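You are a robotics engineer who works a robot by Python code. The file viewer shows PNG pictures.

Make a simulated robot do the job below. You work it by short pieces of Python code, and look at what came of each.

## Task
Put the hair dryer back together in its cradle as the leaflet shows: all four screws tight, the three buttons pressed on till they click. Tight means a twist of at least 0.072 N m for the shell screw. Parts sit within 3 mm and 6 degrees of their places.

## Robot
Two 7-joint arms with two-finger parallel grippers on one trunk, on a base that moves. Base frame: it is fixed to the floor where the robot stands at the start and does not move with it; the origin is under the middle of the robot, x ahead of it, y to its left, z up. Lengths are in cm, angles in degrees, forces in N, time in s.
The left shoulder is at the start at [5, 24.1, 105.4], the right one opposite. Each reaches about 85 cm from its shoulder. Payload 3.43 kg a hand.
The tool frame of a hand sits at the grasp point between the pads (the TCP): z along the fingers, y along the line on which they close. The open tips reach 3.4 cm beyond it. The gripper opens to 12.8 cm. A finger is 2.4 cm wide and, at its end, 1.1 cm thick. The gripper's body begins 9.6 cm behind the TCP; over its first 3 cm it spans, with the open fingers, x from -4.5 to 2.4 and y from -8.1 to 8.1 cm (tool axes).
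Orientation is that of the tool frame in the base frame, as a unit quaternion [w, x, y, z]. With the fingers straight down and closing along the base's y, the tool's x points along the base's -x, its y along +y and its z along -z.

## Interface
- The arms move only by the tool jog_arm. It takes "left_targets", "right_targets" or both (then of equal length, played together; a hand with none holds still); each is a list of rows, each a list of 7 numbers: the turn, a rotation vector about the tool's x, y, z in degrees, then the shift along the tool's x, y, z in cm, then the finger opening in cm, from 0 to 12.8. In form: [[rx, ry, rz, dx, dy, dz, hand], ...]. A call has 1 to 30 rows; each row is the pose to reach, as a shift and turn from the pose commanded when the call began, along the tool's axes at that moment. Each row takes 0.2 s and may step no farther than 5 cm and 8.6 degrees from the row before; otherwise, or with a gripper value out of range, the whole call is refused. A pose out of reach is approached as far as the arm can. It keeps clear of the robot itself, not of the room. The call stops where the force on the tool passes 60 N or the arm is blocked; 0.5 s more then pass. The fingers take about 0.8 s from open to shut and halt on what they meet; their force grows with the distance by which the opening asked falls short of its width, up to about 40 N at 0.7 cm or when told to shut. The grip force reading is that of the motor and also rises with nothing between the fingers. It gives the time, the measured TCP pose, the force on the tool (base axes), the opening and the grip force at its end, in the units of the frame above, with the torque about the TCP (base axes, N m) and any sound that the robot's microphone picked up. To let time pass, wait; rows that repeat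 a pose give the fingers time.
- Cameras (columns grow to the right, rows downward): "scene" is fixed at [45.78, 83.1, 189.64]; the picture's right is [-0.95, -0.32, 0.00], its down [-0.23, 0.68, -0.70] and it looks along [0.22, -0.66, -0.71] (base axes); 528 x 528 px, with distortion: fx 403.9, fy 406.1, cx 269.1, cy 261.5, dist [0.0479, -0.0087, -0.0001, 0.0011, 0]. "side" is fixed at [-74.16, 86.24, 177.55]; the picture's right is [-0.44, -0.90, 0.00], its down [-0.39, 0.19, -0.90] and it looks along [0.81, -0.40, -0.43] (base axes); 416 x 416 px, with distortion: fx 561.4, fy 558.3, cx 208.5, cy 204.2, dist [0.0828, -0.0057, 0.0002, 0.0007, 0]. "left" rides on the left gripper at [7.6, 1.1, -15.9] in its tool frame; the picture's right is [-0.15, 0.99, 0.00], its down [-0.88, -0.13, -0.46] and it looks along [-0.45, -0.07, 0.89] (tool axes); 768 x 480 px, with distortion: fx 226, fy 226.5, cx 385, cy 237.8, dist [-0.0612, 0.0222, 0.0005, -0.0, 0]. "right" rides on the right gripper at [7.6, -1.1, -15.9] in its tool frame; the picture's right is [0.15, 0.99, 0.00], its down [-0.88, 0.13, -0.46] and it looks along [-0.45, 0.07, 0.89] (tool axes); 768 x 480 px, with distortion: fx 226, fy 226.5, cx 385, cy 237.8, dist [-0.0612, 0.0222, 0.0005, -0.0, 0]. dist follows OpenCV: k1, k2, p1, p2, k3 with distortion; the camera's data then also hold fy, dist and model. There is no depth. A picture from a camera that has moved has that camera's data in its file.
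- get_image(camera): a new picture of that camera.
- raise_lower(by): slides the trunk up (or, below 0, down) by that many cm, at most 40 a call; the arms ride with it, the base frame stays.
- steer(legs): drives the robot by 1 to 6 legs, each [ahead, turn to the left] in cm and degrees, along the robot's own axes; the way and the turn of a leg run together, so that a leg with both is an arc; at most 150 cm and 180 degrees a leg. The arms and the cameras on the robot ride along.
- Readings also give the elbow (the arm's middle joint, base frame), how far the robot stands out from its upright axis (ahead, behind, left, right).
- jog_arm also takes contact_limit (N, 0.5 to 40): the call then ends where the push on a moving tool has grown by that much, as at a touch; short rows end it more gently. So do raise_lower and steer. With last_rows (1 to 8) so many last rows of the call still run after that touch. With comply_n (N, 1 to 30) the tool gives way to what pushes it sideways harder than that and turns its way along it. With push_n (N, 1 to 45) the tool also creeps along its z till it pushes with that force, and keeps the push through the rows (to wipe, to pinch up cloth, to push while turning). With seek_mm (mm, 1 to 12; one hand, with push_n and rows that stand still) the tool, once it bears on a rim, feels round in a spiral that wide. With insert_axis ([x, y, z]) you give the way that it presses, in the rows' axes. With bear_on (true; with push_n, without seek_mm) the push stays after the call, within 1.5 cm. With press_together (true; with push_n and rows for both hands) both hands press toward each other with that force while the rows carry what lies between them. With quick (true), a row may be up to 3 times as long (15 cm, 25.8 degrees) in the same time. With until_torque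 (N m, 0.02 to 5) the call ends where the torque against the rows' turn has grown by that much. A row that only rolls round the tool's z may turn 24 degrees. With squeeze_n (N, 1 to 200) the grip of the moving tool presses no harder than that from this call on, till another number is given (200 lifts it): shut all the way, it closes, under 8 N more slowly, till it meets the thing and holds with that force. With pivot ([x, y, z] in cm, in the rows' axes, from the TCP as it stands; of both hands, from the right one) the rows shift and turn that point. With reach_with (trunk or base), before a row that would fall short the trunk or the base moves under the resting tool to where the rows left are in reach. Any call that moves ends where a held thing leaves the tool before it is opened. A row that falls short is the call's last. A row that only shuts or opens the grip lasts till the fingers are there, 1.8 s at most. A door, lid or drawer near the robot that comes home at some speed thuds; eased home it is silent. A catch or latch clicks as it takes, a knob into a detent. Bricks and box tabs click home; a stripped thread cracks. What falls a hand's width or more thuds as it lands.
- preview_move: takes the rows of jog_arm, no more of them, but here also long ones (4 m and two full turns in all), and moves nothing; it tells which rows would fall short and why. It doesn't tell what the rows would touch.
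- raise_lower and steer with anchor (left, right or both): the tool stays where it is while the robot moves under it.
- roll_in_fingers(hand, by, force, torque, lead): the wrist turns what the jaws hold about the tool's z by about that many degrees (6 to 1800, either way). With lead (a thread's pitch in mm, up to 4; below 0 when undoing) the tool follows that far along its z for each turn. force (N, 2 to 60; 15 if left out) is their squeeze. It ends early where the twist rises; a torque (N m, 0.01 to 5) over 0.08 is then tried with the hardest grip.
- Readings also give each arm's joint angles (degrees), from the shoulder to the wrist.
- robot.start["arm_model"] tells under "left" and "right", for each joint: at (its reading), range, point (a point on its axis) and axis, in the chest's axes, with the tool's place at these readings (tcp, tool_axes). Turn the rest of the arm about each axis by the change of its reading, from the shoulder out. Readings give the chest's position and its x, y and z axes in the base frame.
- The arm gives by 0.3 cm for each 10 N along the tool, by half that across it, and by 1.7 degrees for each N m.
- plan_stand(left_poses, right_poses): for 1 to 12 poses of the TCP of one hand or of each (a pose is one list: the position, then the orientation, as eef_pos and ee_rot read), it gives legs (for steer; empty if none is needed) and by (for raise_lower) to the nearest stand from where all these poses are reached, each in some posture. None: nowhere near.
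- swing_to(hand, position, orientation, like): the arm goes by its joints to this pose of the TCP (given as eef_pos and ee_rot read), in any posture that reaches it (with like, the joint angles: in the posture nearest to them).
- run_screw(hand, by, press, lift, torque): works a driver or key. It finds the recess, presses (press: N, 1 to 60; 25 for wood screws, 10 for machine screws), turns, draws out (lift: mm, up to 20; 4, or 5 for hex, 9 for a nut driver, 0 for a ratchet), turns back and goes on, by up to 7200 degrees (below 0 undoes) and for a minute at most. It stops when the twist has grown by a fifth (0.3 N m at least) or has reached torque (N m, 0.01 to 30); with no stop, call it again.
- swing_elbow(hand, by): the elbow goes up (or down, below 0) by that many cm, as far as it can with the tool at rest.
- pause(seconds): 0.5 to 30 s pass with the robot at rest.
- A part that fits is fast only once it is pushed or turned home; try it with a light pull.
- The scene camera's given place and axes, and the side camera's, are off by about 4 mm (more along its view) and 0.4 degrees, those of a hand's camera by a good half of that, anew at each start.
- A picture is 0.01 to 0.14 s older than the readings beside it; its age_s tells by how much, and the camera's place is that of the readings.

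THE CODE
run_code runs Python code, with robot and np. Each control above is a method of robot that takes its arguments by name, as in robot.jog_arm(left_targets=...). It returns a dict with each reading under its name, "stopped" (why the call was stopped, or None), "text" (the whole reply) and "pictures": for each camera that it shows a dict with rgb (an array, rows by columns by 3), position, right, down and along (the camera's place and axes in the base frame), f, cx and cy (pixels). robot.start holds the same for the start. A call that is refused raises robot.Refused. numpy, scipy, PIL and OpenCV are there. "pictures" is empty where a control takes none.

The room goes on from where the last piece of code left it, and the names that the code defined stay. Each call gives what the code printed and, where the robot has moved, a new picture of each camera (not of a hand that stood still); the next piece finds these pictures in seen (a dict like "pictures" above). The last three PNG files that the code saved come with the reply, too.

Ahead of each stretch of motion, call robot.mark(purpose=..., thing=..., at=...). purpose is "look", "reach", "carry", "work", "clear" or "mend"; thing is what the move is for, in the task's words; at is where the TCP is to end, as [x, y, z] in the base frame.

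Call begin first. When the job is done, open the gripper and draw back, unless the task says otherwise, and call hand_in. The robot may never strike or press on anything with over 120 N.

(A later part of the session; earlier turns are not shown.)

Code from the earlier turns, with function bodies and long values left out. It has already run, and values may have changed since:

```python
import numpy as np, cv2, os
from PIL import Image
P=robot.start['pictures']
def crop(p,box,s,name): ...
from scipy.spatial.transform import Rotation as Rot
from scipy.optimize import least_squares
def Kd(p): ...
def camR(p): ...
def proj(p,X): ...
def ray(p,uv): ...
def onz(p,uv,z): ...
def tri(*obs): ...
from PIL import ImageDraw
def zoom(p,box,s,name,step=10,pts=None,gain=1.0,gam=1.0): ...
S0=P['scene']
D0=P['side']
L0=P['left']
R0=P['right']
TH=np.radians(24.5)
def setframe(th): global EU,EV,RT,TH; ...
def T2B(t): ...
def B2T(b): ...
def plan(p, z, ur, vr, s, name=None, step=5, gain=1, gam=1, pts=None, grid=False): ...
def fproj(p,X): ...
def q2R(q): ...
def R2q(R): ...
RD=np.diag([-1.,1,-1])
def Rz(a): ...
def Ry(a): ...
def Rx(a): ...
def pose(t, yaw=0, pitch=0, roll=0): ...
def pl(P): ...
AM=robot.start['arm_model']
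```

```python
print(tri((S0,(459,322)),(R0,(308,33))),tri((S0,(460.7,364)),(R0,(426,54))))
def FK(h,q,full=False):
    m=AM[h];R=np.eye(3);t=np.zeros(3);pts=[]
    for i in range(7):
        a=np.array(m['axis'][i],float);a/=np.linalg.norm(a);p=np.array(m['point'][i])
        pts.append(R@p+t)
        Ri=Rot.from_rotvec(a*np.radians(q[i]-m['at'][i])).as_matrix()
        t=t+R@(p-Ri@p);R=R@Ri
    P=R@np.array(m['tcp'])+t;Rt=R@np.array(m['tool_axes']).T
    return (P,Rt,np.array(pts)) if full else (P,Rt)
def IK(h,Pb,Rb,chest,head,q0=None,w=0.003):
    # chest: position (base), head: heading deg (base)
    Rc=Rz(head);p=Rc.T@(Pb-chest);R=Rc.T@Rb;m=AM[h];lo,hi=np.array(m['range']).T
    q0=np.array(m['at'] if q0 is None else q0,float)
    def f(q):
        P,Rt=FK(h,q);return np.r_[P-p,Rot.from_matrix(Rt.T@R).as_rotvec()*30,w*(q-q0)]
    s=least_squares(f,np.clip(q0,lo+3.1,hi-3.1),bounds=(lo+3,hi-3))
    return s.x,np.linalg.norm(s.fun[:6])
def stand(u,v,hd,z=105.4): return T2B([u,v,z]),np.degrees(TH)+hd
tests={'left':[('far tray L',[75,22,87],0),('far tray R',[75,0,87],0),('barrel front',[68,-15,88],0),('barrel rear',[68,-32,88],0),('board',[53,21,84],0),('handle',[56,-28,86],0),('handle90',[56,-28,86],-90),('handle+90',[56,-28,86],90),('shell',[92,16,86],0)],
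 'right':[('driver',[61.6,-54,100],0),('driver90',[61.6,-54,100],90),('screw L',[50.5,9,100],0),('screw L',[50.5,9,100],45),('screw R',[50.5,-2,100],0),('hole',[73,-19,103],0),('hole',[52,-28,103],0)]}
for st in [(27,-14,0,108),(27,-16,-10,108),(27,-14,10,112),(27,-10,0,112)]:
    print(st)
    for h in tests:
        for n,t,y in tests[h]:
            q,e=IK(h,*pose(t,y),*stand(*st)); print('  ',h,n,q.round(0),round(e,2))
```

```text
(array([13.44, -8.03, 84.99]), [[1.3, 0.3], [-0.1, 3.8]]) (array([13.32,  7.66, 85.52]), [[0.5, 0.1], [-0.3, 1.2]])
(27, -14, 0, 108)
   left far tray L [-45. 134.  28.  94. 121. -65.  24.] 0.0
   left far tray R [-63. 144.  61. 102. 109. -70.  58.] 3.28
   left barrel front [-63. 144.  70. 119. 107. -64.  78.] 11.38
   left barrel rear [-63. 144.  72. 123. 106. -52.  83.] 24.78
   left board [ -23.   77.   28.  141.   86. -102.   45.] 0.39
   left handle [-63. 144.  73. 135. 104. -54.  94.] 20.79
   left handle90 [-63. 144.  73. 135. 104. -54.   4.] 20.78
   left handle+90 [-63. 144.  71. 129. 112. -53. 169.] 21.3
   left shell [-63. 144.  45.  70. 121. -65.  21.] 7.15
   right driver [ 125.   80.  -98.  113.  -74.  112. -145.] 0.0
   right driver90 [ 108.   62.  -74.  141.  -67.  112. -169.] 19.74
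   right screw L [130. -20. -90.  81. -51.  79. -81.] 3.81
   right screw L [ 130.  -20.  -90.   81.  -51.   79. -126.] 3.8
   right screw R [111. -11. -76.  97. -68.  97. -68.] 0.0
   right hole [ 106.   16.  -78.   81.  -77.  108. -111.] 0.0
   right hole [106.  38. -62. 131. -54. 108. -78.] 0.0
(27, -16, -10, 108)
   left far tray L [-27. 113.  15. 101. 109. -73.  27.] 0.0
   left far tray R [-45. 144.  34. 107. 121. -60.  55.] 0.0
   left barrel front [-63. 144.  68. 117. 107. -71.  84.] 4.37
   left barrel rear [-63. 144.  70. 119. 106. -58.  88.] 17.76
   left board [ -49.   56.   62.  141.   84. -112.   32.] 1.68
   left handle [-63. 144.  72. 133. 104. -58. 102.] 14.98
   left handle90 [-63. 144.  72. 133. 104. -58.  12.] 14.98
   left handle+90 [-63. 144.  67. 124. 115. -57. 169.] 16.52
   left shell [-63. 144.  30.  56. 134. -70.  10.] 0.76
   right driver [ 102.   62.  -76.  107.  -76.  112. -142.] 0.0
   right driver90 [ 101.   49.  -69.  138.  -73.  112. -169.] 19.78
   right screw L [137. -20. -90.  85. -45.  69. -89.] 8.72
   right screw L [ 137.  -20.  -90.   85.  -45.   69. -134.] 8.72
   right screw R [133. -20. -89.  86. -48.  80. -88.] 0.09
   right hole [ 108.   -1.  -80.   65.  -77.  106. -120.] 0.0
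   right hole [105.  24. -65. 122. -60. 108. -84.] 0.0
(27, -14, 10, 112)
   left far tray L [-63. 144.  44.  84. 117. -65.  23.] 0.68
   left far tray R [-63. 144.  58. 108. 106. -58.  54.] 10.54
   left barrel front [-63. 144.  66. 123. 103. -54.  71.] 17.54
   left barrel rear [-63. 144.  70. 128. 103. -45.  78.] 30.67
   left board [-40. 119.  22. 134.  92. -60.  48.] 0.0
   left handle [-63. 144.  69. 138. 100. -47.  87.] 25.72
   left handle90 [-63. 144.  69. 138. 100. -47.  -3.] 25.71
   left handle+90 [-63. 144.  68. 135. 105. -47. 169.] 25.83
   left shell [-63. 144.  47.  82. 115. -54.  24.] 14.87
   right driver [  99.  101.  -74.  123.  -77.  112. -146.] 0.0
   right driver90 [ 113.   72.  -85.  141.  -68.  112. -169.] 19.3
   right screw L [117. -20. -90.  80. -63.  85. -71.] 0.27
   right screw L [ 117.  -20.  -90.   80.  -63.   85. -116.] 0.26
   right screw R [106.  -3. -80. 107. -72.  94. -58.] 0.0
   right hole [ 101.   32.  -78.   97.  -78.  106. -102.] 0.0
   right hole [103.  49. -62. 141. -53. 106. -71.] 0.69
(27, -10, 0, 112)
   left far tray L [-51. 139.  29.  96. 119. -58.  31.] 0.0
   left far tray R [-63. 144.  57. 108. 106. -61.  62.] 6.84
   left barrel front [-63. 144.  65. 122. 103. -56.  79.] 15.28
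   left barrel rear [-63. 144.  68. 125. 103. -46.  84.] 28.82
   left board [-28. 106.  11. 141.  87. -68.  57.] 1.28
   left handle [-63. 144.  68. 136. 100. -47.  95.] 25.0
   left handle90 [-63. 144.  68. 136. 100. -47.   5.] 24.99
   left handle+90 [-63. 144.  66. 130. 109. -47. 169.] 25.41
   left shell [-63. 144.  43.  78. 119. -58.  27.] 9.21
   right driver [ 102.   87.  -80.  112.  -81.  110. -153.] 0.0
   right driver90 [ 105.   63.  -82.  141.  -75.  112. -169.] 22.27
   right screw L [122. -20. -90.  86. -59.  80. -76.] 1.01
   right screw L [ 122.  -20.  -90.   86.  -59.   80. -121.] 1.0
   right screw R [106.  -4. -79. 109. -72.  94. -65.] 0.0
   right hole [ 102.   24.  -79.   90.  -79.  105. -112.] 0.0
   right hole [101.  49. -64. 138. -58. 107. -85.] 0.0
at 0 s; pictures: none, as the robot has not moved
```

```python
print('leg foot',B2T(onz(R0,(472,155),0)), 'leg upper',B2T(onz(R0,(570,187),70)), B2T(onz(D0,(152,410),70)))
print('knee',tri((R0,(416,113)),(L0,(283,105))), tri((R0,(336,101)),(L0,(208,121))))
print('wheel',onz(L0,(315,68),10),onz(S0,(452,510),10))
print('cabinet',B2T(onz(L0,(610,207),0)),B2T(onz(L0,(622,118),0)),B2T(onz(L0,(627,170),0)))
tests={'right':[('far tray L',[75,21,87],-90),('far tray L',[75,21,87],0),('far tray R',[75,0,87],-90),('barrel front',[68,-15,88],-90),('barrel rear',[68,-32,88],0),('board',[53,21,84],0),('handle',[56,-28,86],0),('handle',[52,-28,86],-90),('shell',[88,16,86],0),
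 ('driver',[61.6,-54,100],0),('driver',[61.6,-54,100],-180),('screw L',[50.5,9,100],0),('screw R',[50.5,-2,100],0),('hole',[73,-19,103],0),('hole',[52,-28,103],0)]}
for st in [(24,10,0,112),(24,10,0,120),(25,7,5,115),(24,10,20,112)]:
    print(st)
    for h in tests:
        for n,t,y in tests[h]:
            q,e=IK(h,*pose(t,y),*stand(*st)); print('  ',h,n,y,q.round(0),round(e,2))
    q,e=IK('right',*pose([86,-50,104.7],0,40),*stand(*st)); print('   leaflet',q.round(0),round(e,2))
```

```text
leg foot [48.186 33.215 -0.   ] leg upper [46.753 33.045 70.   ] [45.88  36.912 70.   ]
knee (array([17.95, 12.88, 40.32]), [[-0.2, 0.6], [-0.1, -0.6]]) (array([ 18.34, -12.61,  41.82]), [[-0.2, 0.9], [-0.3, -0.8]])
wheel [ 3.41  18.916 10.   ] [-6.688 19.69  10.   ]
cabinet [152.559 117.476   0.   ] [105.225 129.43    0.   ] [134.438 128.64    0.   ]
(24, 10, 0, 112)
   right far tray L -90 [ 91. -15. -96.  45. -85.  86. -30.] 0.0
   right far tray L 0 [  90.  -15.  -95.   45.  -86.   87. -120.] 0.0
   right far tray R -90 [ 90.  24. -92.  84. -90.  88. -30.] 0.0
   right barrel front -90 [ 89.  54. -89. 108. -91.  90. -36.] 0.0
   right barrel rear 0 [  90.   73.  -90.   98.  -90.   89. -154.] 0.0
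   right board 0 [ 89.  -7. -97.  99. -92.  83. -74.] 0.0
   right handle 0 [  89.   89.  -94.  128.  -93.   86. -141.] 0.0
   right handle -90 [ 90.  97. -96. 135. -94.  86. -51.] 0.0
   right shell 0 [  88.  -20.  -90.   14.  -91.   83. -146.] 4.13
   right driver 0 [ 159.   85. -144.   89.  -92.  104. -169.] 8.55
   right driver -180 [103.  82. -82.  68. -96. 110. -15.] 0.0
   right screw L 0 [102.  14. -76. 121. -71.  98. -70.] 0.0
   right screw R 0 [ 99.  36. -71. 135. -67. 102. -78.] 0.0
   right hole 0 [ 101.   49.  -80.   88.  -83.  109. -139.] 0.0
   right hole 0 [ 167.   87. -137.  127.  -68.  112. -137.] 0.64
   leaflet [ 125.   71. -121.   74.  -90.   54. -169.] 5.56
(24, 10, 0, 120)
   right far tray L -90 [ 82. -17. -99.  40. -90.  80. -32.] 0.0
   right far tray L 0 [  82.  -17.  -99.   40.  -90.   80. -122.] 0.01
   right far tray R -90 [ 82.  23. -95.  81. -96.  81. -31.] 0.0
   right barrel front -90 [ 80.  53. -93. 106. -99.  81. -36.] 0.0
   right barrel rear 0 [  83.   71.  -96.   96.  -94.   77. -154.] 0.0
   right board 0 [  81.   -9. -105.   95. -100.   77.  -74.] 0.0
   right handle 0 [  81.   86. -103.  124. -103.   73. -140.] 0.0
   right handle -90 [  81.   93. -105.  131. -106.   72.  -49.] 0.0
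   right shell 0 [  80.  -20.  -90.   13.  -96.   76. -146.] 4.75
   right driver 0 [ 147.   88. -144.   90.  -95.   93. -169.] 8.01
   right driver -180 [ 95.  86. -89.  72. -92.  96. -14.] 0.0
   right screw L 0 [ 95.  14. -86. 125. -84.  92. -69.] 0.0
   right screw R 0 [ 92.  38. -83. 139. -83.  94. -78.] 0.0
   right hole 0 [  95.   52.  -85.   93.  -87.   99. -138.] 0.0
   right hole 0 [ 101.   95.  -85.  134.  -80.  102. -140.] 0.0
   leaflet [ 118.   72. -125.   75.  -90.   43. -169.] 4.83
(25, 7, 5, 115)
   right far tray L -90 [ 88. -12. -97.  49. -87.  84. -24.] 0.0
   right far tray L 0 [  88.  -12.  -96.   49.  -88.   84. -114.] 0.0
   right far tray R -90 [ 86.  28. -92.  89. -93.  86. -23.] 0.0
   right barrel front -90 [ 85.  59. -91. 115. -94.  87. -28.] 0.0
   right barrel rear 0 [  88.   81.  -94.  108.  -92.   84. -148.] 0.0
   right board 0 [  86.   -9. -100.   96.  -95.   81.  -69.] 0.0
   right handle 0 [  86.   95.  -99.  135.  -99.   81. -135.] 0.0
   right handle -90 [  86.  102. -100.  141. -100.   80.  -45.] 0.45
   right shell 0 [  85.  -20.  -91.   10.  -92.   82. -145.] 3.01
   right driver 0 [  68.   99.  -57.   97.  -90.  101. -169.] 6.64
   right driver -180 [109.  15.  90.  83.  71.  87. -92.] 0.0
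   right screw L 0 [100.  12. -80. 123. -75.  94. -63.] 0.0
   right screw R 0 [ 98.  35. -75. 139. -71.  97. -68.] 0.0
   right hole 0 [  98.   56.  -80.   99.  -83.  106. -131.] 0.0
   right hole 0 [ 109.   98.  -78.  138.  -68.  112. -131.] 0.0
   leaflet [ 146.   79. -143.   82.  -90.   53. -169.] 3.5
(24, 10, 20, 112)
   right far tray L -90 [ 90.  19. -93.  79. -89.  87. -10.] 0.0
   right far tray L 0 [  90.   19.  -92.   79.  -90.   88. -100.] 0.0
   right far tray R -90 [ 88.  56. -90. 107. -92.  89. -19.] 0.0
   right barrel front -90 [ 91.  89. -92. 126. -90.  89. -33.] 0.0
   right barrel rear 0 [  94.  109.  -94.  112.  -91.   91. -157.] 0.0
   right board 0 [ 87.  13. -95. 115. -96.  86. -57.] 0.0
   right handle 0 [  93.  129.  -97.  138.  -95.   88. -151.] 0.01
   right handle -90 [ 94. 137. -98. 141. -95.  90. -66.] 1.0
   right shell 0 [  89.   15.  -93.   46.  -88.   87. -129.] 0.0
   right driver 0 [  79.  121.  -66.   98.  -90.  103. -169.] 10.72
   right driver -180 [147.  37.  91.  75.  35.  71. -81.] 0.0
   right screw L 0 [104.  32. -74. 136. -65.  97. -53.] 0.0
   right screw R 0 [ 93.  52. -58. 141. -56. 110. -64.] 3.53
   right hole 0 [ 121.   82.  -96.  106.  -79.  112. -134.] 0.0
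   right hole 0 [ 167.   85. -136.  141.  -60.  112. -102.] 15.21
   leaflet [  58.  110.  -54.   86.  -90.   55. -169.] 6.25
at 0 s; pictures: none, as the robot has not moved
```

```python
ST={'last':robot.start}
LOG=[]
def upd(r,show=True):
    if 'right_eef_pos' in r: ST['last']=r
    if show: brief(r)
    return r
def cur(h='right'):
    r=ST['last'];return np.array(r[h+'_eef_pos'],float),q2R(r[h+'_ee_rot'])
def ypr(R):
    M=RT.T@R@RD.T; e=Rot.from_matrix(M).as_euler('ZYX',degrees=True); return np.array([e[0],-e[1],e[2]])
def brief(r,h='right'):
    if h+'_eef_pos' not in r: print(r['text']);return
    std=('time','left_','right_','trunk','robot x','stands out','chest')
    extra=[l for l in r['text'].split('\n') if not l.startswith(std)]
    print('t',r.get('time'),'T',B2T(r[h+'_eef_pos']).round(2),'ypr',ypr(q2R(r[h+'_ee_rot'])).round(1),'F',B2T(r[h+'_wrist_force']).round(1),'M',B2T(r[h+'_torque']).round(2),'gap',r[h+'_finger_gap'],'grip',r[h+'_grip_force'],'q',r[h+'_joint angles'],'| stopped:',r['stopped'],'|',' / '.join(extra))
robot.mark(purpose='reach',thing='the table with the cradle and the parts',at=[float(x) for x in T2B([55.2,13.3,116.5])])
r=upd(robot.raise_lower(by=10))
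r=upd(robot.steer(legs=[[0,51.5],[26.9,-24]]))
print(r['text'])
```

```text
t 1.8 T [ 29.42  -8.23 116.46] ypr [-24.6  -0.    0. ] F [ 0.2 -0.3  0.6] M [0.01 0.02 0.  ] gap 12.8 grip 0.1 q [115.3, 1.9, -68.7, 91.2, -62.5, 109.4, -81.0] | stopped: None | 
t 6.3 T [ 55.79  13.35 116.5 ] ypr [ 3. -0.  0.] F [-0.2  0.5  0.4] M [0.   0.   0.02] gap 12.8 grip 0.1 q [115.4, 1.8, -68.7, 91.1, -62.5, 109.4, -81.0] | stopped: None | 
time: 6.3
left_eef_pos: [32.8, 72.41, 116.63]
left_ee_rot: [0.0, -0.239, 0.971, 0.0]
left_wrist_force: [-0.5, 1.0, 1.3]
left_torque: [0.02, 0.01, 0.0]
left_finger_gap: 12.81
left_grip_force: 0.0
left_joint angles: [-4.2, 122.3, 23.3, 94.5, 124.5, -102.9, 16.5]
left_elbow: [4.66, 64.77, 132.39]
right_eef_pos: [45.23, 35.28, 116.5]
right_ee_rot: [0.0, -0.238, 0.971, 0.0]
right_wrist_force: [-0.4, 0.4, 0.4]
right_torque: [0.0, 0.0, 0.02]
right_finger_gap: 12.8
right_grip_force: 0.1
right_joint angles: [115.4, 1.8, -68.7, 91.1, -62.5, 109.4, -81.0]
right_elbow: [60.34, 11.83, 129.33]
trunk travel left (down, up): [-32.4, 7.7]
robot x, y, heading: [20.4, 17.11, 27.5]
stands out: [40.9, 28.0, 56.8, 30.0]
chest position: [20.73, 17.11, 115.24]
chest axes: [[0.8851, 0.4653, -0.0005], [-0.4653, 0.8851, 0.0001], [0.0004, 0.0002, 1.0]]
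at 6 s; pictures: scene, right, left, side
```

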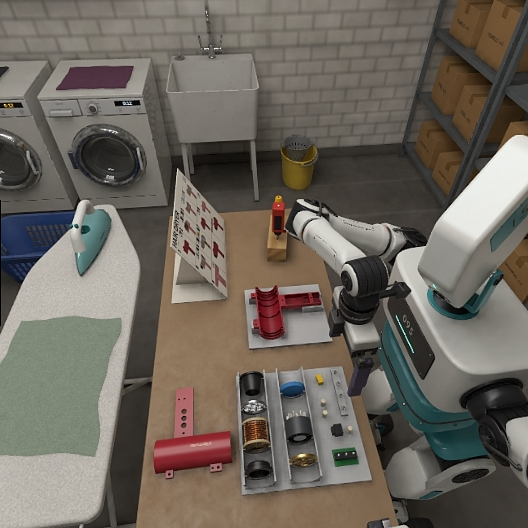

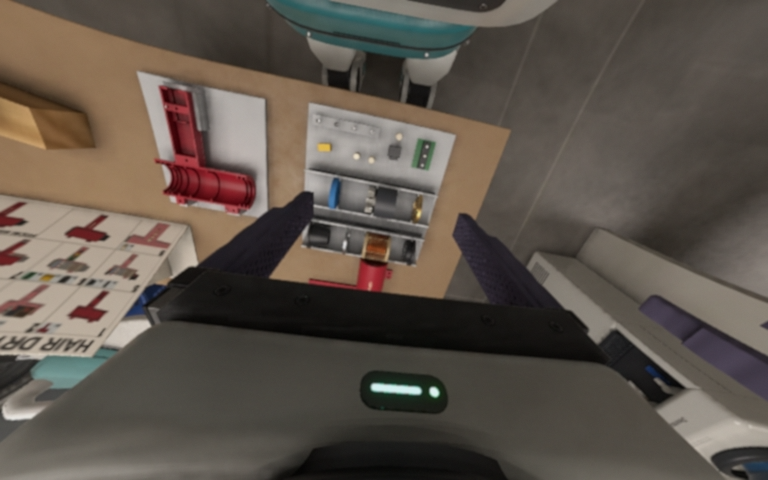

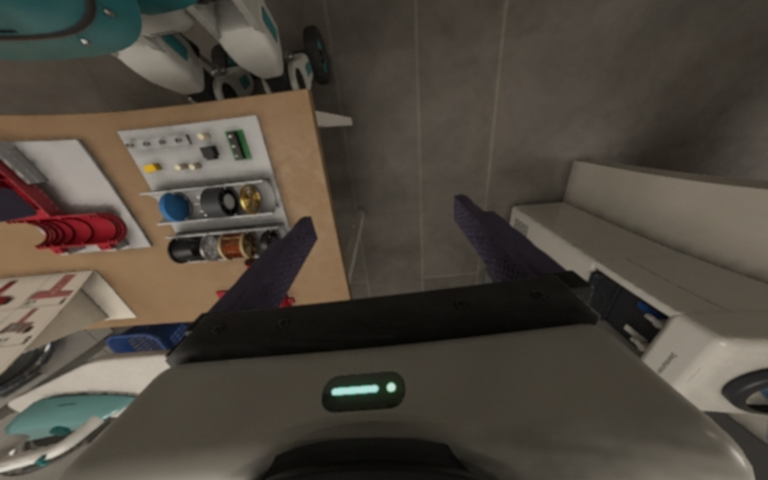

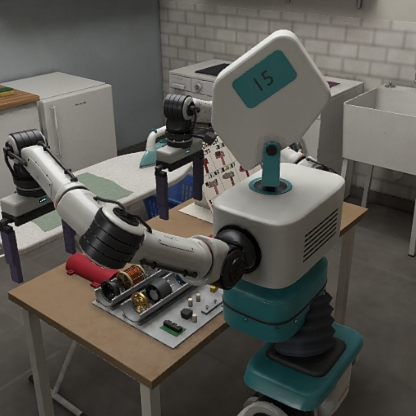

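```python
import pickle
PICS={}
PICS['s0']=S0;PICS['d0']=D0;PICS['l0']=L0;PICS['r0']=R0
PICS['r1']=seen['right'];PICS['l1']=seen['left'];PICS['s1']=seen['scene'];PICS['d1']=seen['side']
from scipy.spatial.transform import Slerp
def mkpath(wps,h='right',v=3.2,w=6.5,rnd=3.0,start=None,g0=None,ease=True):
    """wps: list of (P,R,gap); returns dense poses (one per row), corners rounded"""
    P0,R0_=cur(h) if start is None else start
    g=GAP[h] if g0 is None else g0
    Ps=[P0];Rs=[R0_];Gs=[g]
    for x in wps: Ps.append(np.array(x[0],float));Rs.append(x[1]);Gs.append(Gs[-1] if len(x)<3 or x[2] is None else x[2])
    Ps=np.array(Ps);RR=Rot.from_matrix(np.array(Rs))
    L=[max(np.linalg.norm(Ps[i+1]-Ps[i])/v,np.degrees((RR[i].inv()*RR[i+1]).magnitude())/w,1e-3) for i in range(len(Ps)-1)]
    s=np.r_[0,np.cumsum(L)];N=400
    ss=np.linspace(0,s[-1],N)
    Pd=np.stack([np.interp(ss,s,Ps[:,k]) for k in range(3)],1)
    if len(Ps)>2 and rnd>0:
        k=int(rnd/v/(ss[1]-ss[0]))
        if k>0:
            k=min(k,N//3)
            ext=np.r_[2*Pd[0]-Pd[k:0:-1],Pd,2*Pd[-1]-Pd[-2:-k-2:-1]]
            ker=np.ones(2*k+1)/(2*k+1);Pd=np.stack([np.convolve(ext[:,j],ker,'valid') for j in range(3)],1)
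    sl=Slerp(s,RR)
    T=s[-1]
    if ease:
        ta=min(2.0,T);n=int(np.ceil(T+ta));t=np.arange(1,n+1)/n*(T+ta)
        def S(t):
            if t<ta: return t*t/(2*ta)
            if t>T: return T-(T+ta-t)**2/(2*ta)
            return t-ta/2
        sr=np.clip([S(x) for x in t],0,T)
    else:
        n=max(1,int(np.ceil(T)));sr=np.arange(1,n+1)/n*T
    sr=np.minimum(sr,s[-1])
    return [(np.array([np.interp(x,ss,Pd[:,k]) for k in range(3)]),sl(x).as_matrix(),float(np.interp(x,s,Gs))) for x in sr]
def torows(path,base):
    P0,R0_=base
    return [[float(z) for z in np.r_[np.degrees(Rot.from_matrix(R0_.T@R).as_rotvec()),R0_.T@(P-P0),np.clip(g,0,12.8)]] for P,R,g in path]
GAP={'right':12.8,'left':12.8}
CMD={}
def base(h):
    m=cur(h)
    if h in CMD and np.linalg.norm(CMD[h][0]-m[0])<0.6: return CMD[h]
    return m
def go(wps,h='right',v=3.2,w=6.5,rnd=3.0,hold=0,show=True,ease=True,**kw):
    b=base(h)
    path=mkpath(wps,h,v,w,rnd,start=b,ease=ease); path+= [path[-1]]*hold
    while path:
        ch=path[:30];path=path[30:]
        r=robot.jog_arm(**{h+'_targets':torows(ch,b)},**kw);upd(r,False)
        GAP[h]=ch[-1][2]
        if r['stopped'] or 'push_n' in kw or 'comply_n' in kw:
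            CMD.pop(h,None);break
        b=ch[-1][:2];CMD[h]=b
    if show: brief(r,h)
    return r
def prev(wps,h='right',**k):
    b=base(h);path=mkpath(wps,h,start=b,**k)
    if len(path)>30: path=[path[i] for i in np.linspace(0,len(path)-1,30).round().astype(int)]
    print(len(path),robot.preview_move(**{h+'_targets':torows(path,b)})['text'])
def mark(purpose,thing,t): robot.mark(purpose=purpose,thing=thing,at=[round(float(x),1) for x in T2B(t)])
def chest():
    r=ST['last'];return np.array(r['chest position']),r['robot x, y, heading'][2]
def ik(P,h='right'):
    q,e=IK(h,P[0],P[1],*chest(),q0=ST['last'][h+'_joint angles']);return q.round(0),round(e,2)
# camera in the tool frame as given
Pt,Rt=cur();p=PICS['r1']
print(Rt.T@(p['position']-Pt),camR(p)@Rt)
CAMP=np.array([7.6,-1.1,-15.9]);CAMR=camR(p)@Rt
def vcam(P):
    d=dict(PICS['r1']);d['position']=P[0]+P[1]@CAMP;M=CAMR@P[1].T;d['right'],d['down'],d['along']=M;return d
def bycam(c,yaw,pitch,roll=0):
    R=pose([0,0,0],yaw,pitch,roll)[1];return T2B(c)-R@CAMP,R
LF=T2B([[96.2,-32.7,107.9],[96.2,-74,107.9],[81.3,-74,82.1],[81.3,-32.7,82.1],[88.8,-53.4,95]])
for c,y,pt in [([70,-46,113],-15,38),([70,-50,113],-15,38),([69,-48,112],-12,40),([71,-50,114],-15,33)]:
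    P=bycam(c,y,pt);tips=[B2T(P[0]+P[1]@[sx,sy,3.4]) for sy in(-7.5,7.5) for sx in (-1.2,1.2)]
    print(c,y,pt,B2T(P[0]),ik(P),'clear',[round(float((t-[81.3,0,82.1])@[-0.867,0,0.497]),1) for t in tips]);print(proj(vcam(P),LF).round(0).tolist())
print('drv',tri((S0,(278,205.5)),(D0,(298.5,164))))
```

```text
[  7.641  -1.158 -16.09 ] [[ 0.149  0.989  0.001]
 [-0.881  0.133 -0.454]
 [-0.45   0.067  0.891]]
[70, -46, 113] -15 38 [ 85.525 -49.021 105.15 ] (array([  99.,   78.,  -85.,   80., -104.,   68., -158.]), np.float64(0.0)) clear [6.0, 6.8, 2.6, 3.4]
[[549.0, 305.0], [215.0, 283.0], [206.0, 56.0], [568.0, 2.0], [359.0, 166.0]]
[70, -50, 113] -15 38 [ 85.525 -53.021 105.15 ] (array([  99.,   77.,  -85.,   72., -101.,   67., -166.]), np.float64(0.0)) clear [6.0, 6.8, 2.6, 3.4]
[[590.0, 307.0], [240.0, 285.0], [233.0, 52.0], [620.0, -9.0], [394.0, 165.0]]
[69, -48, 112] -12 40 [ 84.92  -50.259 104.705] (array([  97.,   81.,  -85.,   81., -102.,   64., -164.]), np.float64(0.0)) clear [5.9, 6.7, 3.2, 4.0]
[[547.0, 309.0], [216.0, 281.0], [206.0, 42.0], [584.0, 14.0], [369.0, 168.0]]
[71, -50, 114] -15 33 [ 85.806 -52.828 104.804] (array([ 103.,   73.,  -89.,   66.,  -98.,   71., -169.]), np.float64(0.01)) clear [5.6, 6.6, 2.2, 3.2]
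[[595.0, 314.0], [231.0, 297.0], [236.0, 69.0], [593.0, 18.0], [391.0, 173.0]]
drv (array([ 78.4 , -23.5 , 103.99]), [[0.5, -1.6], [-1.0, 1.3]])
at 6 s; pictures: none, as the robot has not moved
```

```python
P=bycam([67.5,-46,111.5],-10,43)
print(B2T(P[0]),ik(P),[round(float((B2T(P[0]+P[1]@[sx,sy,3.4])-[81.3,0,82.1])@[-0.867,0,0.497]),1) for sy in(-7.5,7.5) for sx in (-1.2,1.2)],proj(vcam(P),LF).round(0).tolist())
prev([P])
mark('look','the leaflet',B2T(P[0]))
r=go([P])
PICS['r2']=r['pictures']['right']
def leaf(p,name,s=34,box=(0,41.5,0,30)):
    o=np.array([96.2,-32.7,107.9]);ex=np.array([0,-1.,0]);ey=np.array([-0.5,0,-0.866])
    xs=np.arange(box[0],box[1],1/s);ys=np.arange(box[2],box[3],1/s);X,Y=np.meshgrid(xs,ys)
    uv=fproj(p,T2B((o+X[...,None]*ex+Y[...,None]*ey).reshape(-1,3))).reshape(*X.shape,2).astype(np.float32)
    a=cv2.remap(p['rgb'],uv[...,0],uv[...,1],cv2.INTER_CUBIC);Image.fromarray(a).save(name);return a
leaf(PICS['r2'],'a.png',box=(-2,43,-2,32));
```

```text
[ 83.844 -47.765 105.055] (array([  97.,   85.,  -85.,   90., -103.,   61., -160.]), np.float64(0.0)) [6.8, 7.5, 4.5, 5.2] [[513.0, 302.0], [203.0, 271.0], [183.0, 30.0], [555.0, 22.0], [349.0, 166.0]]
24 every row is in reach
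t 11.5 T [ 84.15 -47.66 105.11] ypr [-10.3  43.    0.3] F [-0.5 -0.1 -0.4] M [ 0.02  0.01 -0.01] gap 12.8 grip 0.1 q [101.7, 84.5, -89.8, 89.4, -102.9, 61.1, -159.4] | stopped: None | right joints allow a turn about the tool's z of: [330.0, -10.0]
Traceback (most recent call last):
  File "code9", line 7, in <module>
    PICS['r2']=r['pictures']['right']
               ~~~~~~~~~~~~~^^^^^^^^^
KeyError: 'right'
at 12 s; pictures: scene, right, side
```

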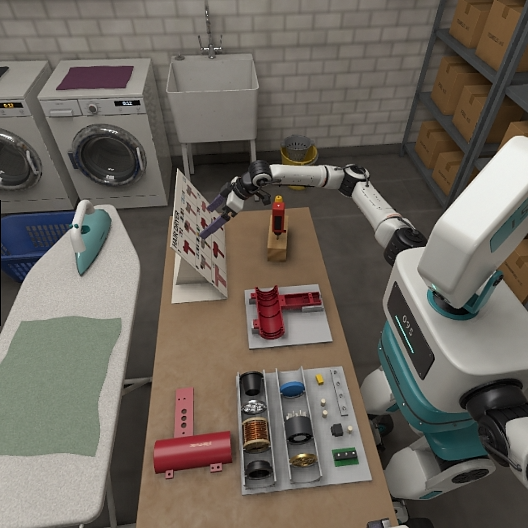

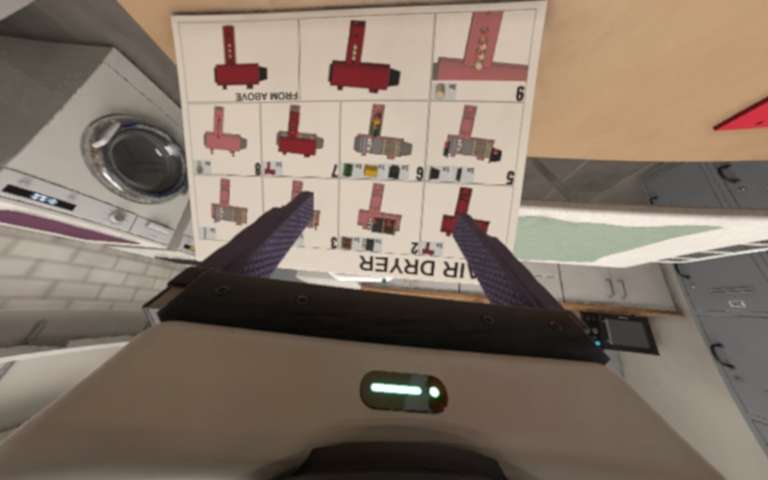

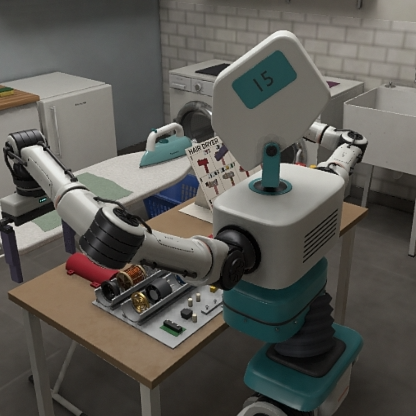

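```python
def snap(cam='right',n=1):
    ps=[robot.get_image(camera=cam)['pictures'][cam] for i in range(n)]
    p=dict(ps[-1]);p['rgb']=np.mean([x['rgb'] for x in ps],0).round().astype(np.uint8);return p
a=snap();b=snap();print(np.abs(a['rgb'].astype(int)-b['rgb']).mean(),a['position'],b['position'],seen['right']['position'])
PICS['r2']=snap('right',6)
def sharpen(a,sig=1.2,it=15):
    x=a.astype(np.float32)+1;e=x.copy()
    for i in range(it):
        c=cv2.GaussianBlur(e,(0,0),sig);e*=cv2.GaussianBlur(x/c,(0,0),sig)
    return np.clip(e-1,0,255).astype(np.uint8)
def sh(p,sig=1.1,it=15):
    q=dict(p);q['rgb']=sharpen(p['rgb'],sig,it);return q
def leaf(p,name,s=34,box=(0,41.5,0,30)):
    o=np.array([96.2,-32.7,106.5]);ex=np.array([0,-1.,0]);ey=np.array([-0.5,0,-0.866])
    xs=np.arange(box[0],box[1],1/s);ys=np.arange(box[2],box[3],1/s);X,Y=np.meshgrid(xs,ys)
    uv=fproj(p,T2B((o+X[...,None]*ex+Y[...,None]*ey).reshape(-1,3))).reshape(*X.shape,2).astype(np.float32)
    a=cv2.remap(p['rgb'],uv[...,0],uv[...,1],cv2.INTER_CUBIC);a=np.clip(a*1.3,0,255).astype(np.uint8);Image.fromarray(a).save(name);return a
q=sh(PICS['r2'])
leaf(q,'a.png',box=(-2,44,-2,33));
leaf(q,'b.png',70,box=(0,22,3,22));leaf(q,'c.png',70,box=(20,42,3,22));
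```

```text
2.452375397858796 [ 80.52 -13.63 111.56] [ 80.52 -13.63 111.56] [ 80.52 -13.63 111.56]
at 12 s; pictures: a.png, b.png, c.png
```

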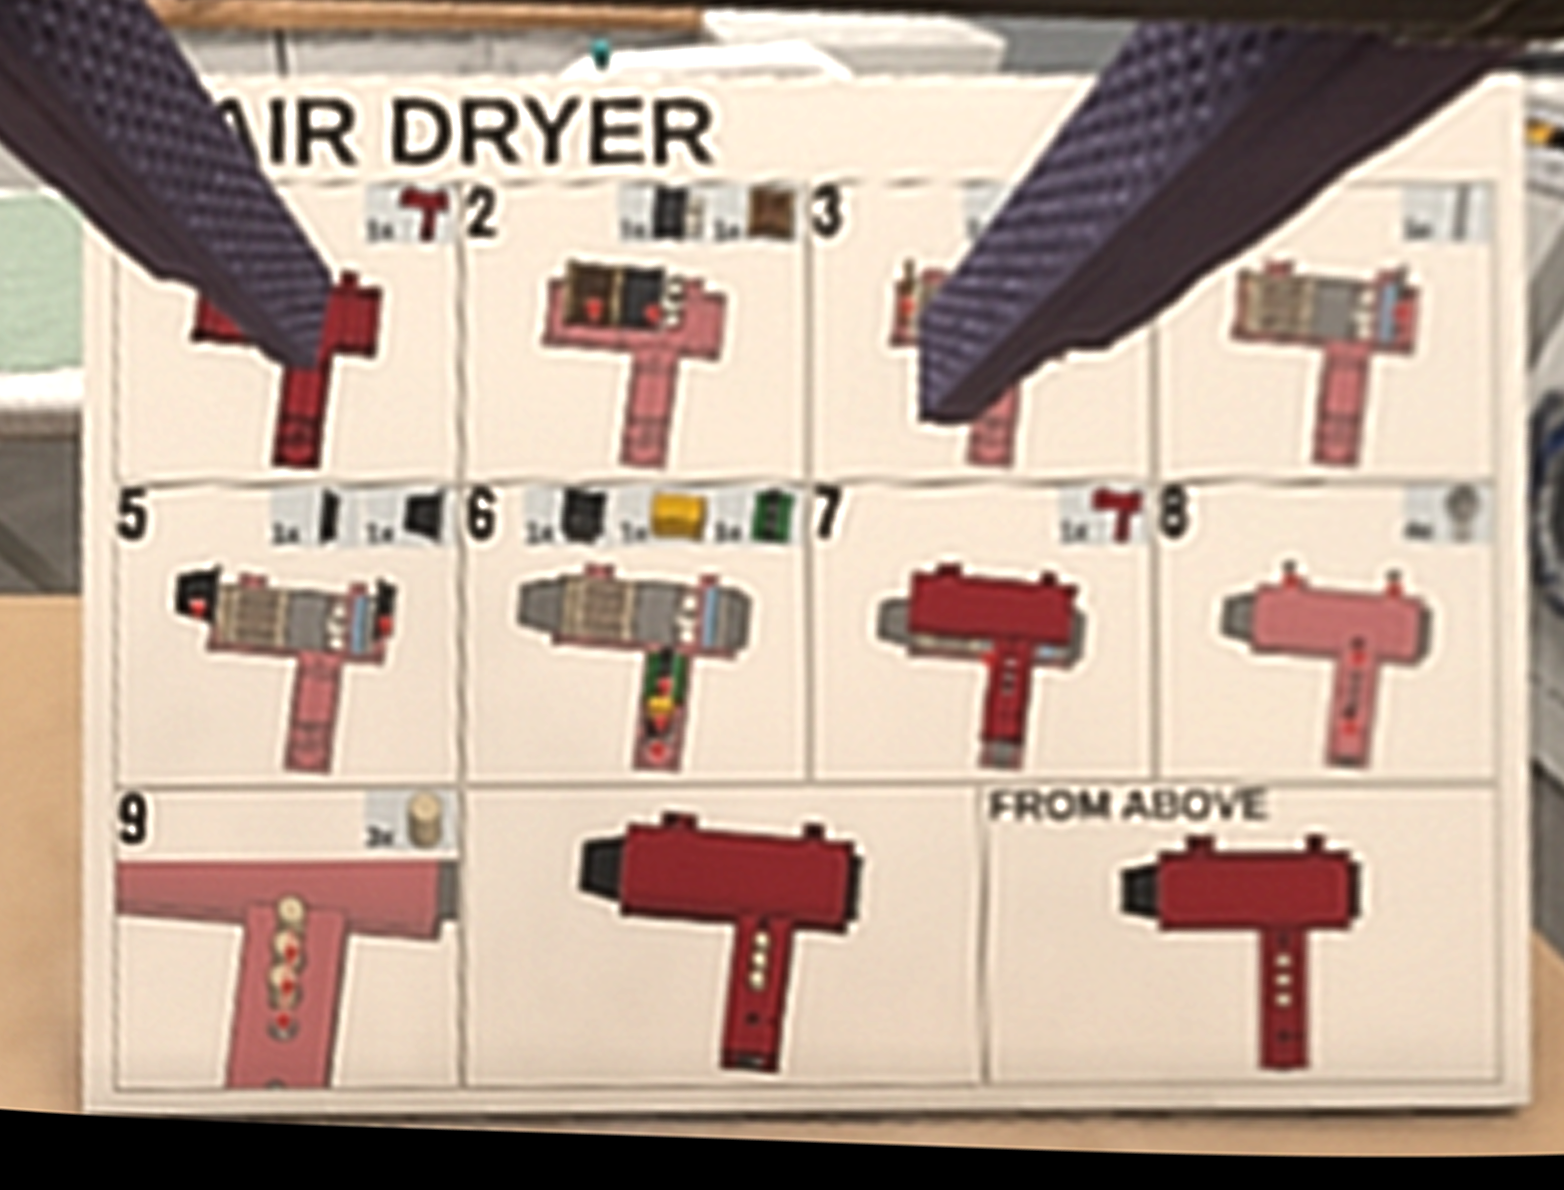

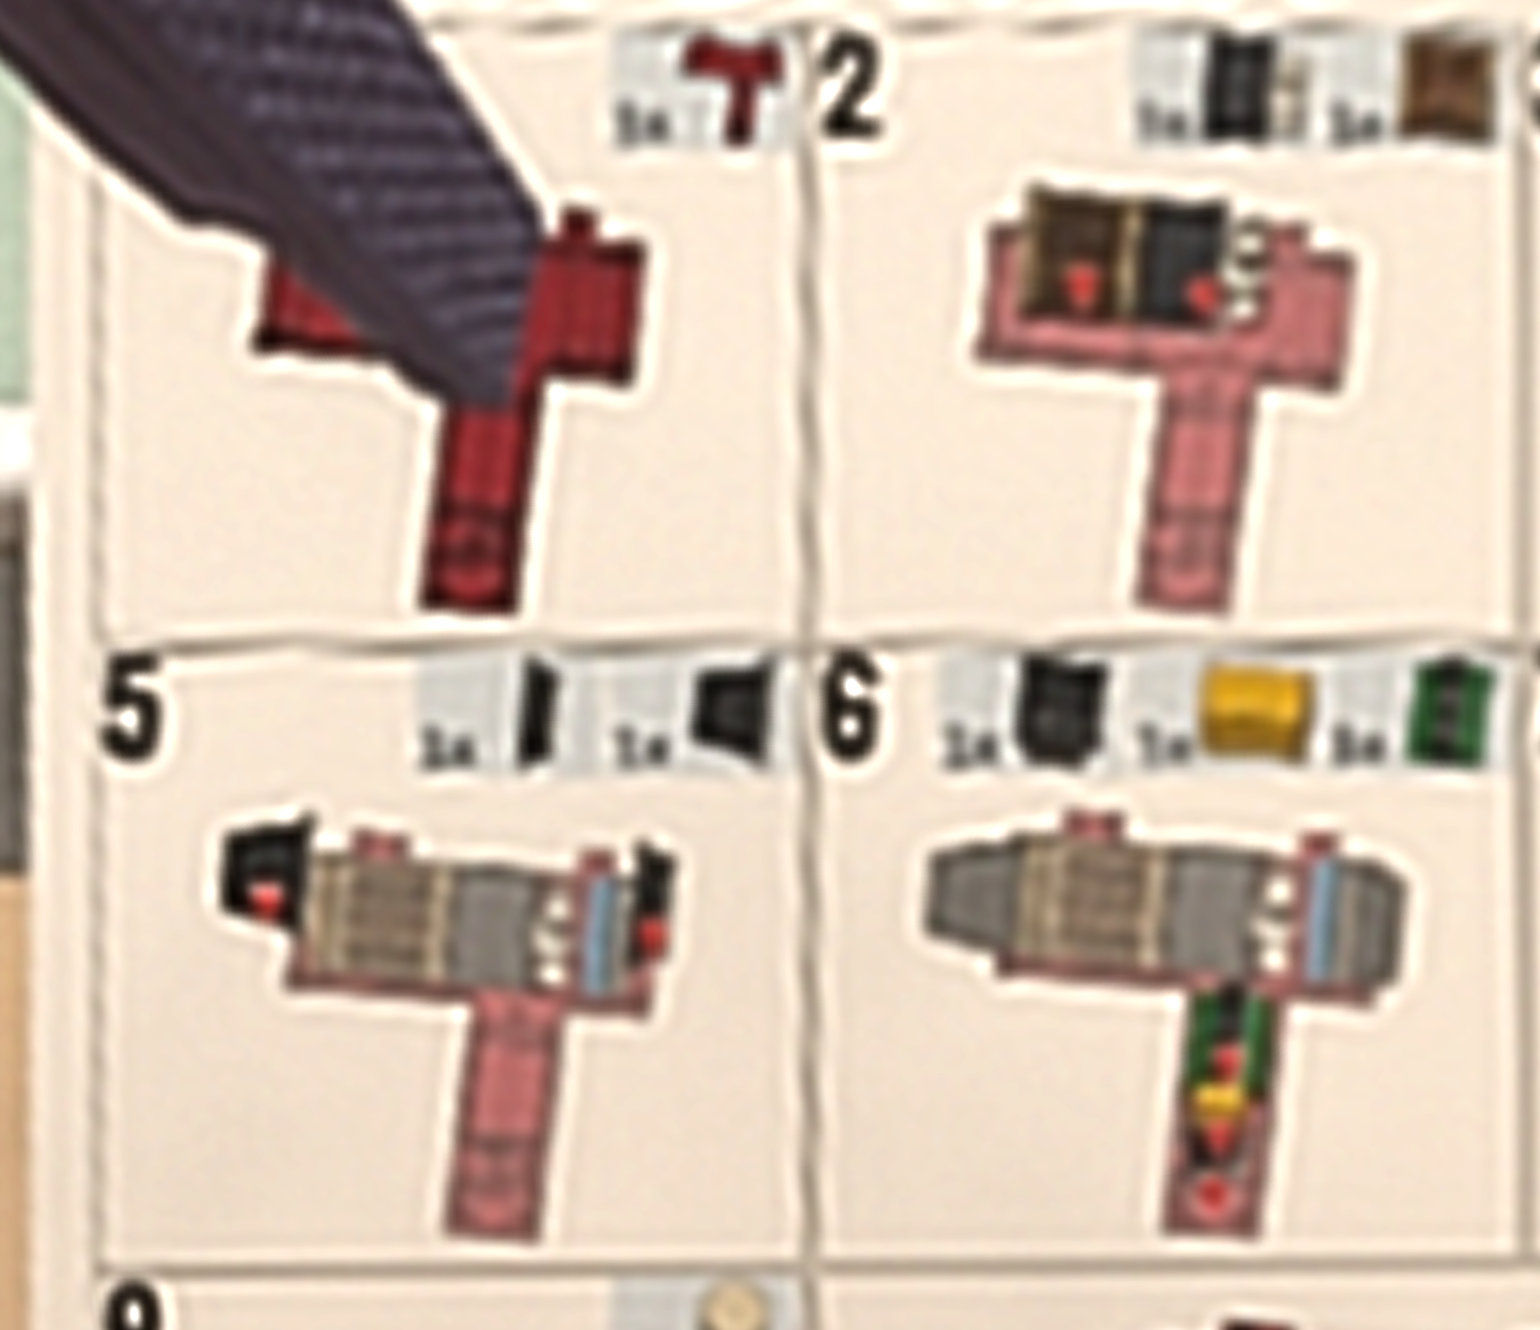

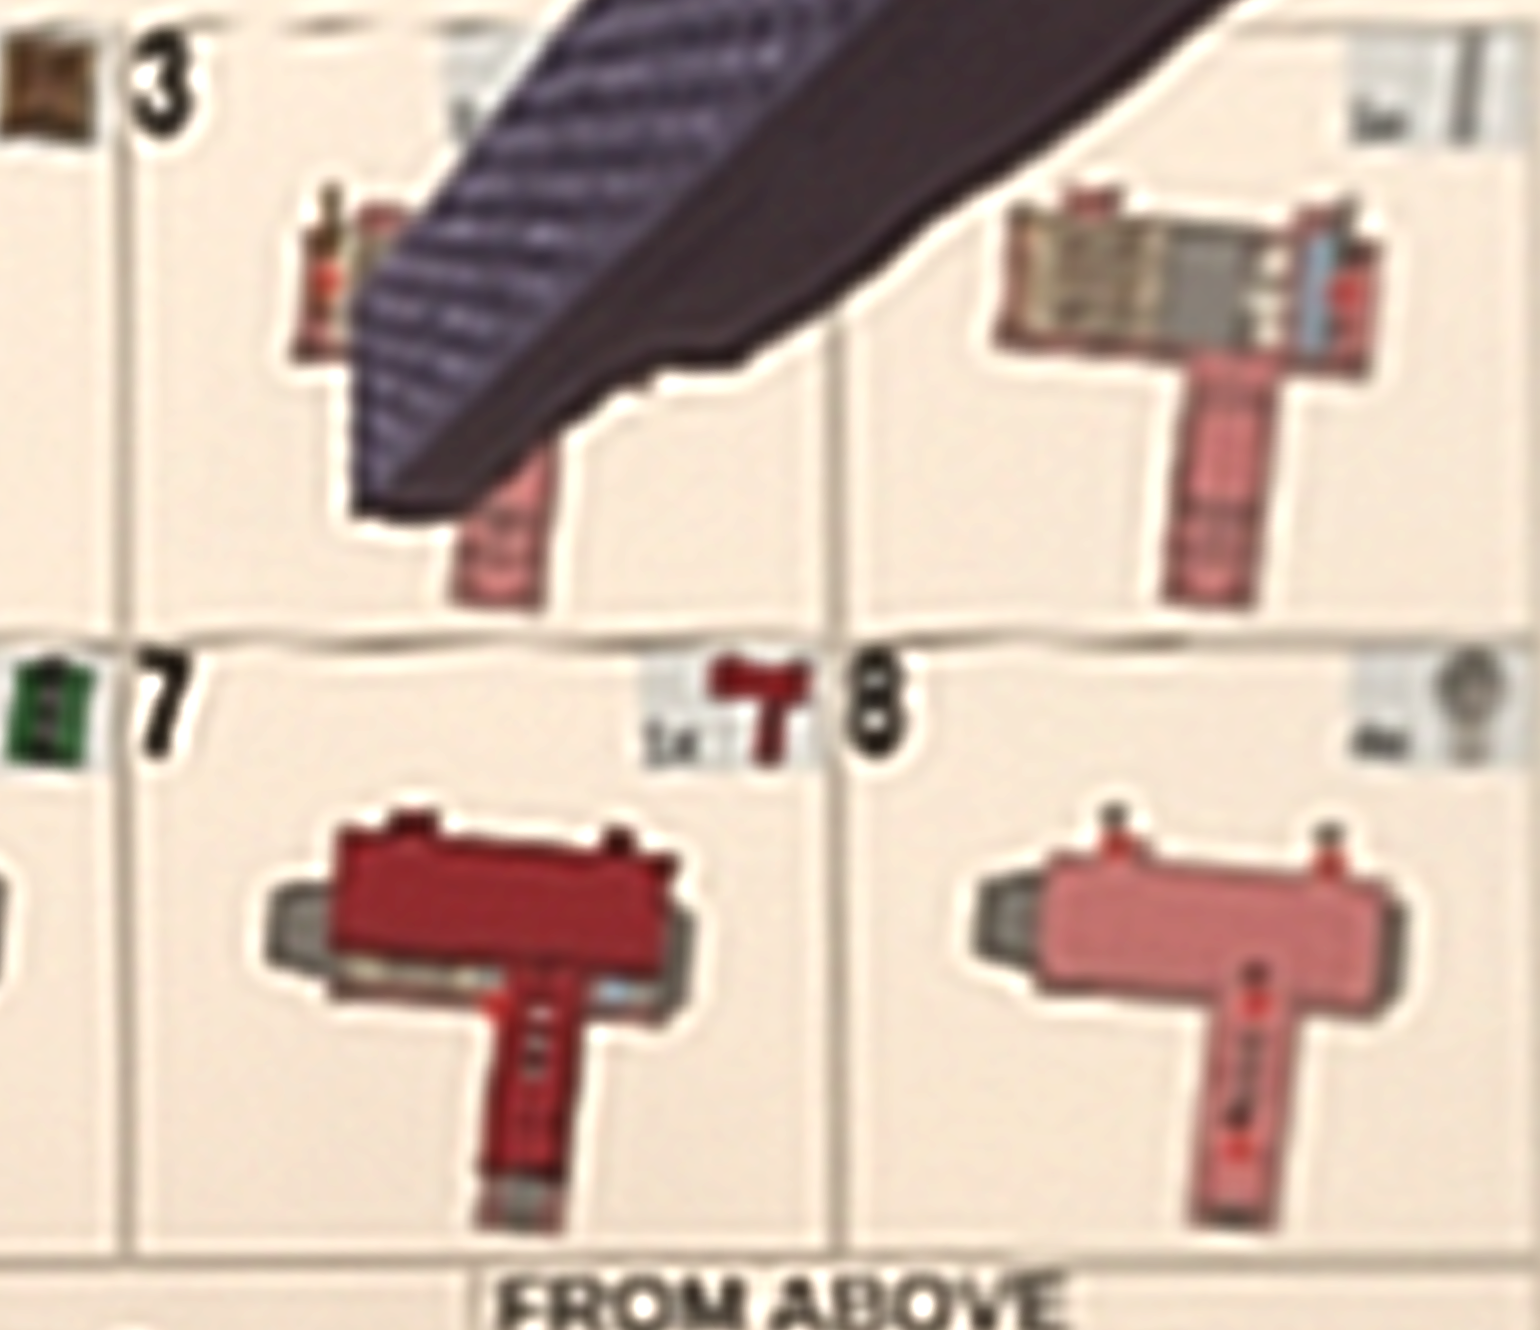

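```python
def camintool(p,r,h='right'):
    Pt=np.array(r[h+'_eef_pos']);Rt=q2R(r[h+'_ee_rot']);return Rt.T@(p['position']-Pt),(camR(p)@Rt).round(4).tolist()
print(camintool(R0,robot.start));print(camintool(PICS['r2'],ST['last']))
def fkpose(r,h='right'):
    P,R=FK(h,r[h+'_joint angles']);C=np.array(r['chest axes']).T;return C@P+r['chest position'],C@R
print(B2T(fkpose(ST['last'])[0]),B2T(cur()[0]),ypr(fkpose(ST['last'])[1]))
RD_={'r0':robot.start,'r2':ST['last']}
def take(name,n=5,scene=True):
    PICS['r'+name]=snap('right',n);RD_['r'+name]=ST['last']
    if scene: PICS['s'+name]=snap('scene',n)
    return PICS['r'+name]
P=bycam([67.5,-40,112.5],-8,43)
mark('look','the leaflet',B2T(P[0]))
r=go([P])
p=take('3');print(camintool(p,ST['last']))
q=sh(p)
leaf(q,'a.png',70,box=(18,42,3,14));leaf(q,'b.png',90,box=(6,22,10,22));
```

```text
(array([  7.788,  -1.126, -15.87 ]), [[0.1465, 0.9892, 0.0011], [-0.8805, 0.131, -0.4555], [-0.4508, 0.0657, 0.8903]])
(array([  7.752,  -1.028, -16.042]), [[0.1463, 0.9892, -0.0004], [-0.8807, 0.1301, -0.4553], [-0.4504, 0.0671, 0.8903]])
[ 84.176 -47.497 105.159] [ 84.153 -47.659 105.11 ] [-10.305  42.908   0.347]
t 12.9 T [ 84.1  -41.07 106.08] ypr [-8.  43.  -0.1] F [-0.  -0.5  0.6] M [-0.01  0.02  0.01] gap 12.8 grip 0.2 q [102.8, 82.5, -90.1, 98.7, -107.1, 64.1, -149.6] | stopped: None | right joints allow a turn about the tool's z of: [320.0, -20.0]
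(array([  7.681,  -1.126, -16.014]), [[0.145, 0.9894, -0.0016], [-0.8811, 0.1284, -0.4552], [-0.4501, 0.0675, 0.8904]])
at 13 s; pictures: scene, right, side, a.png, b.png
```

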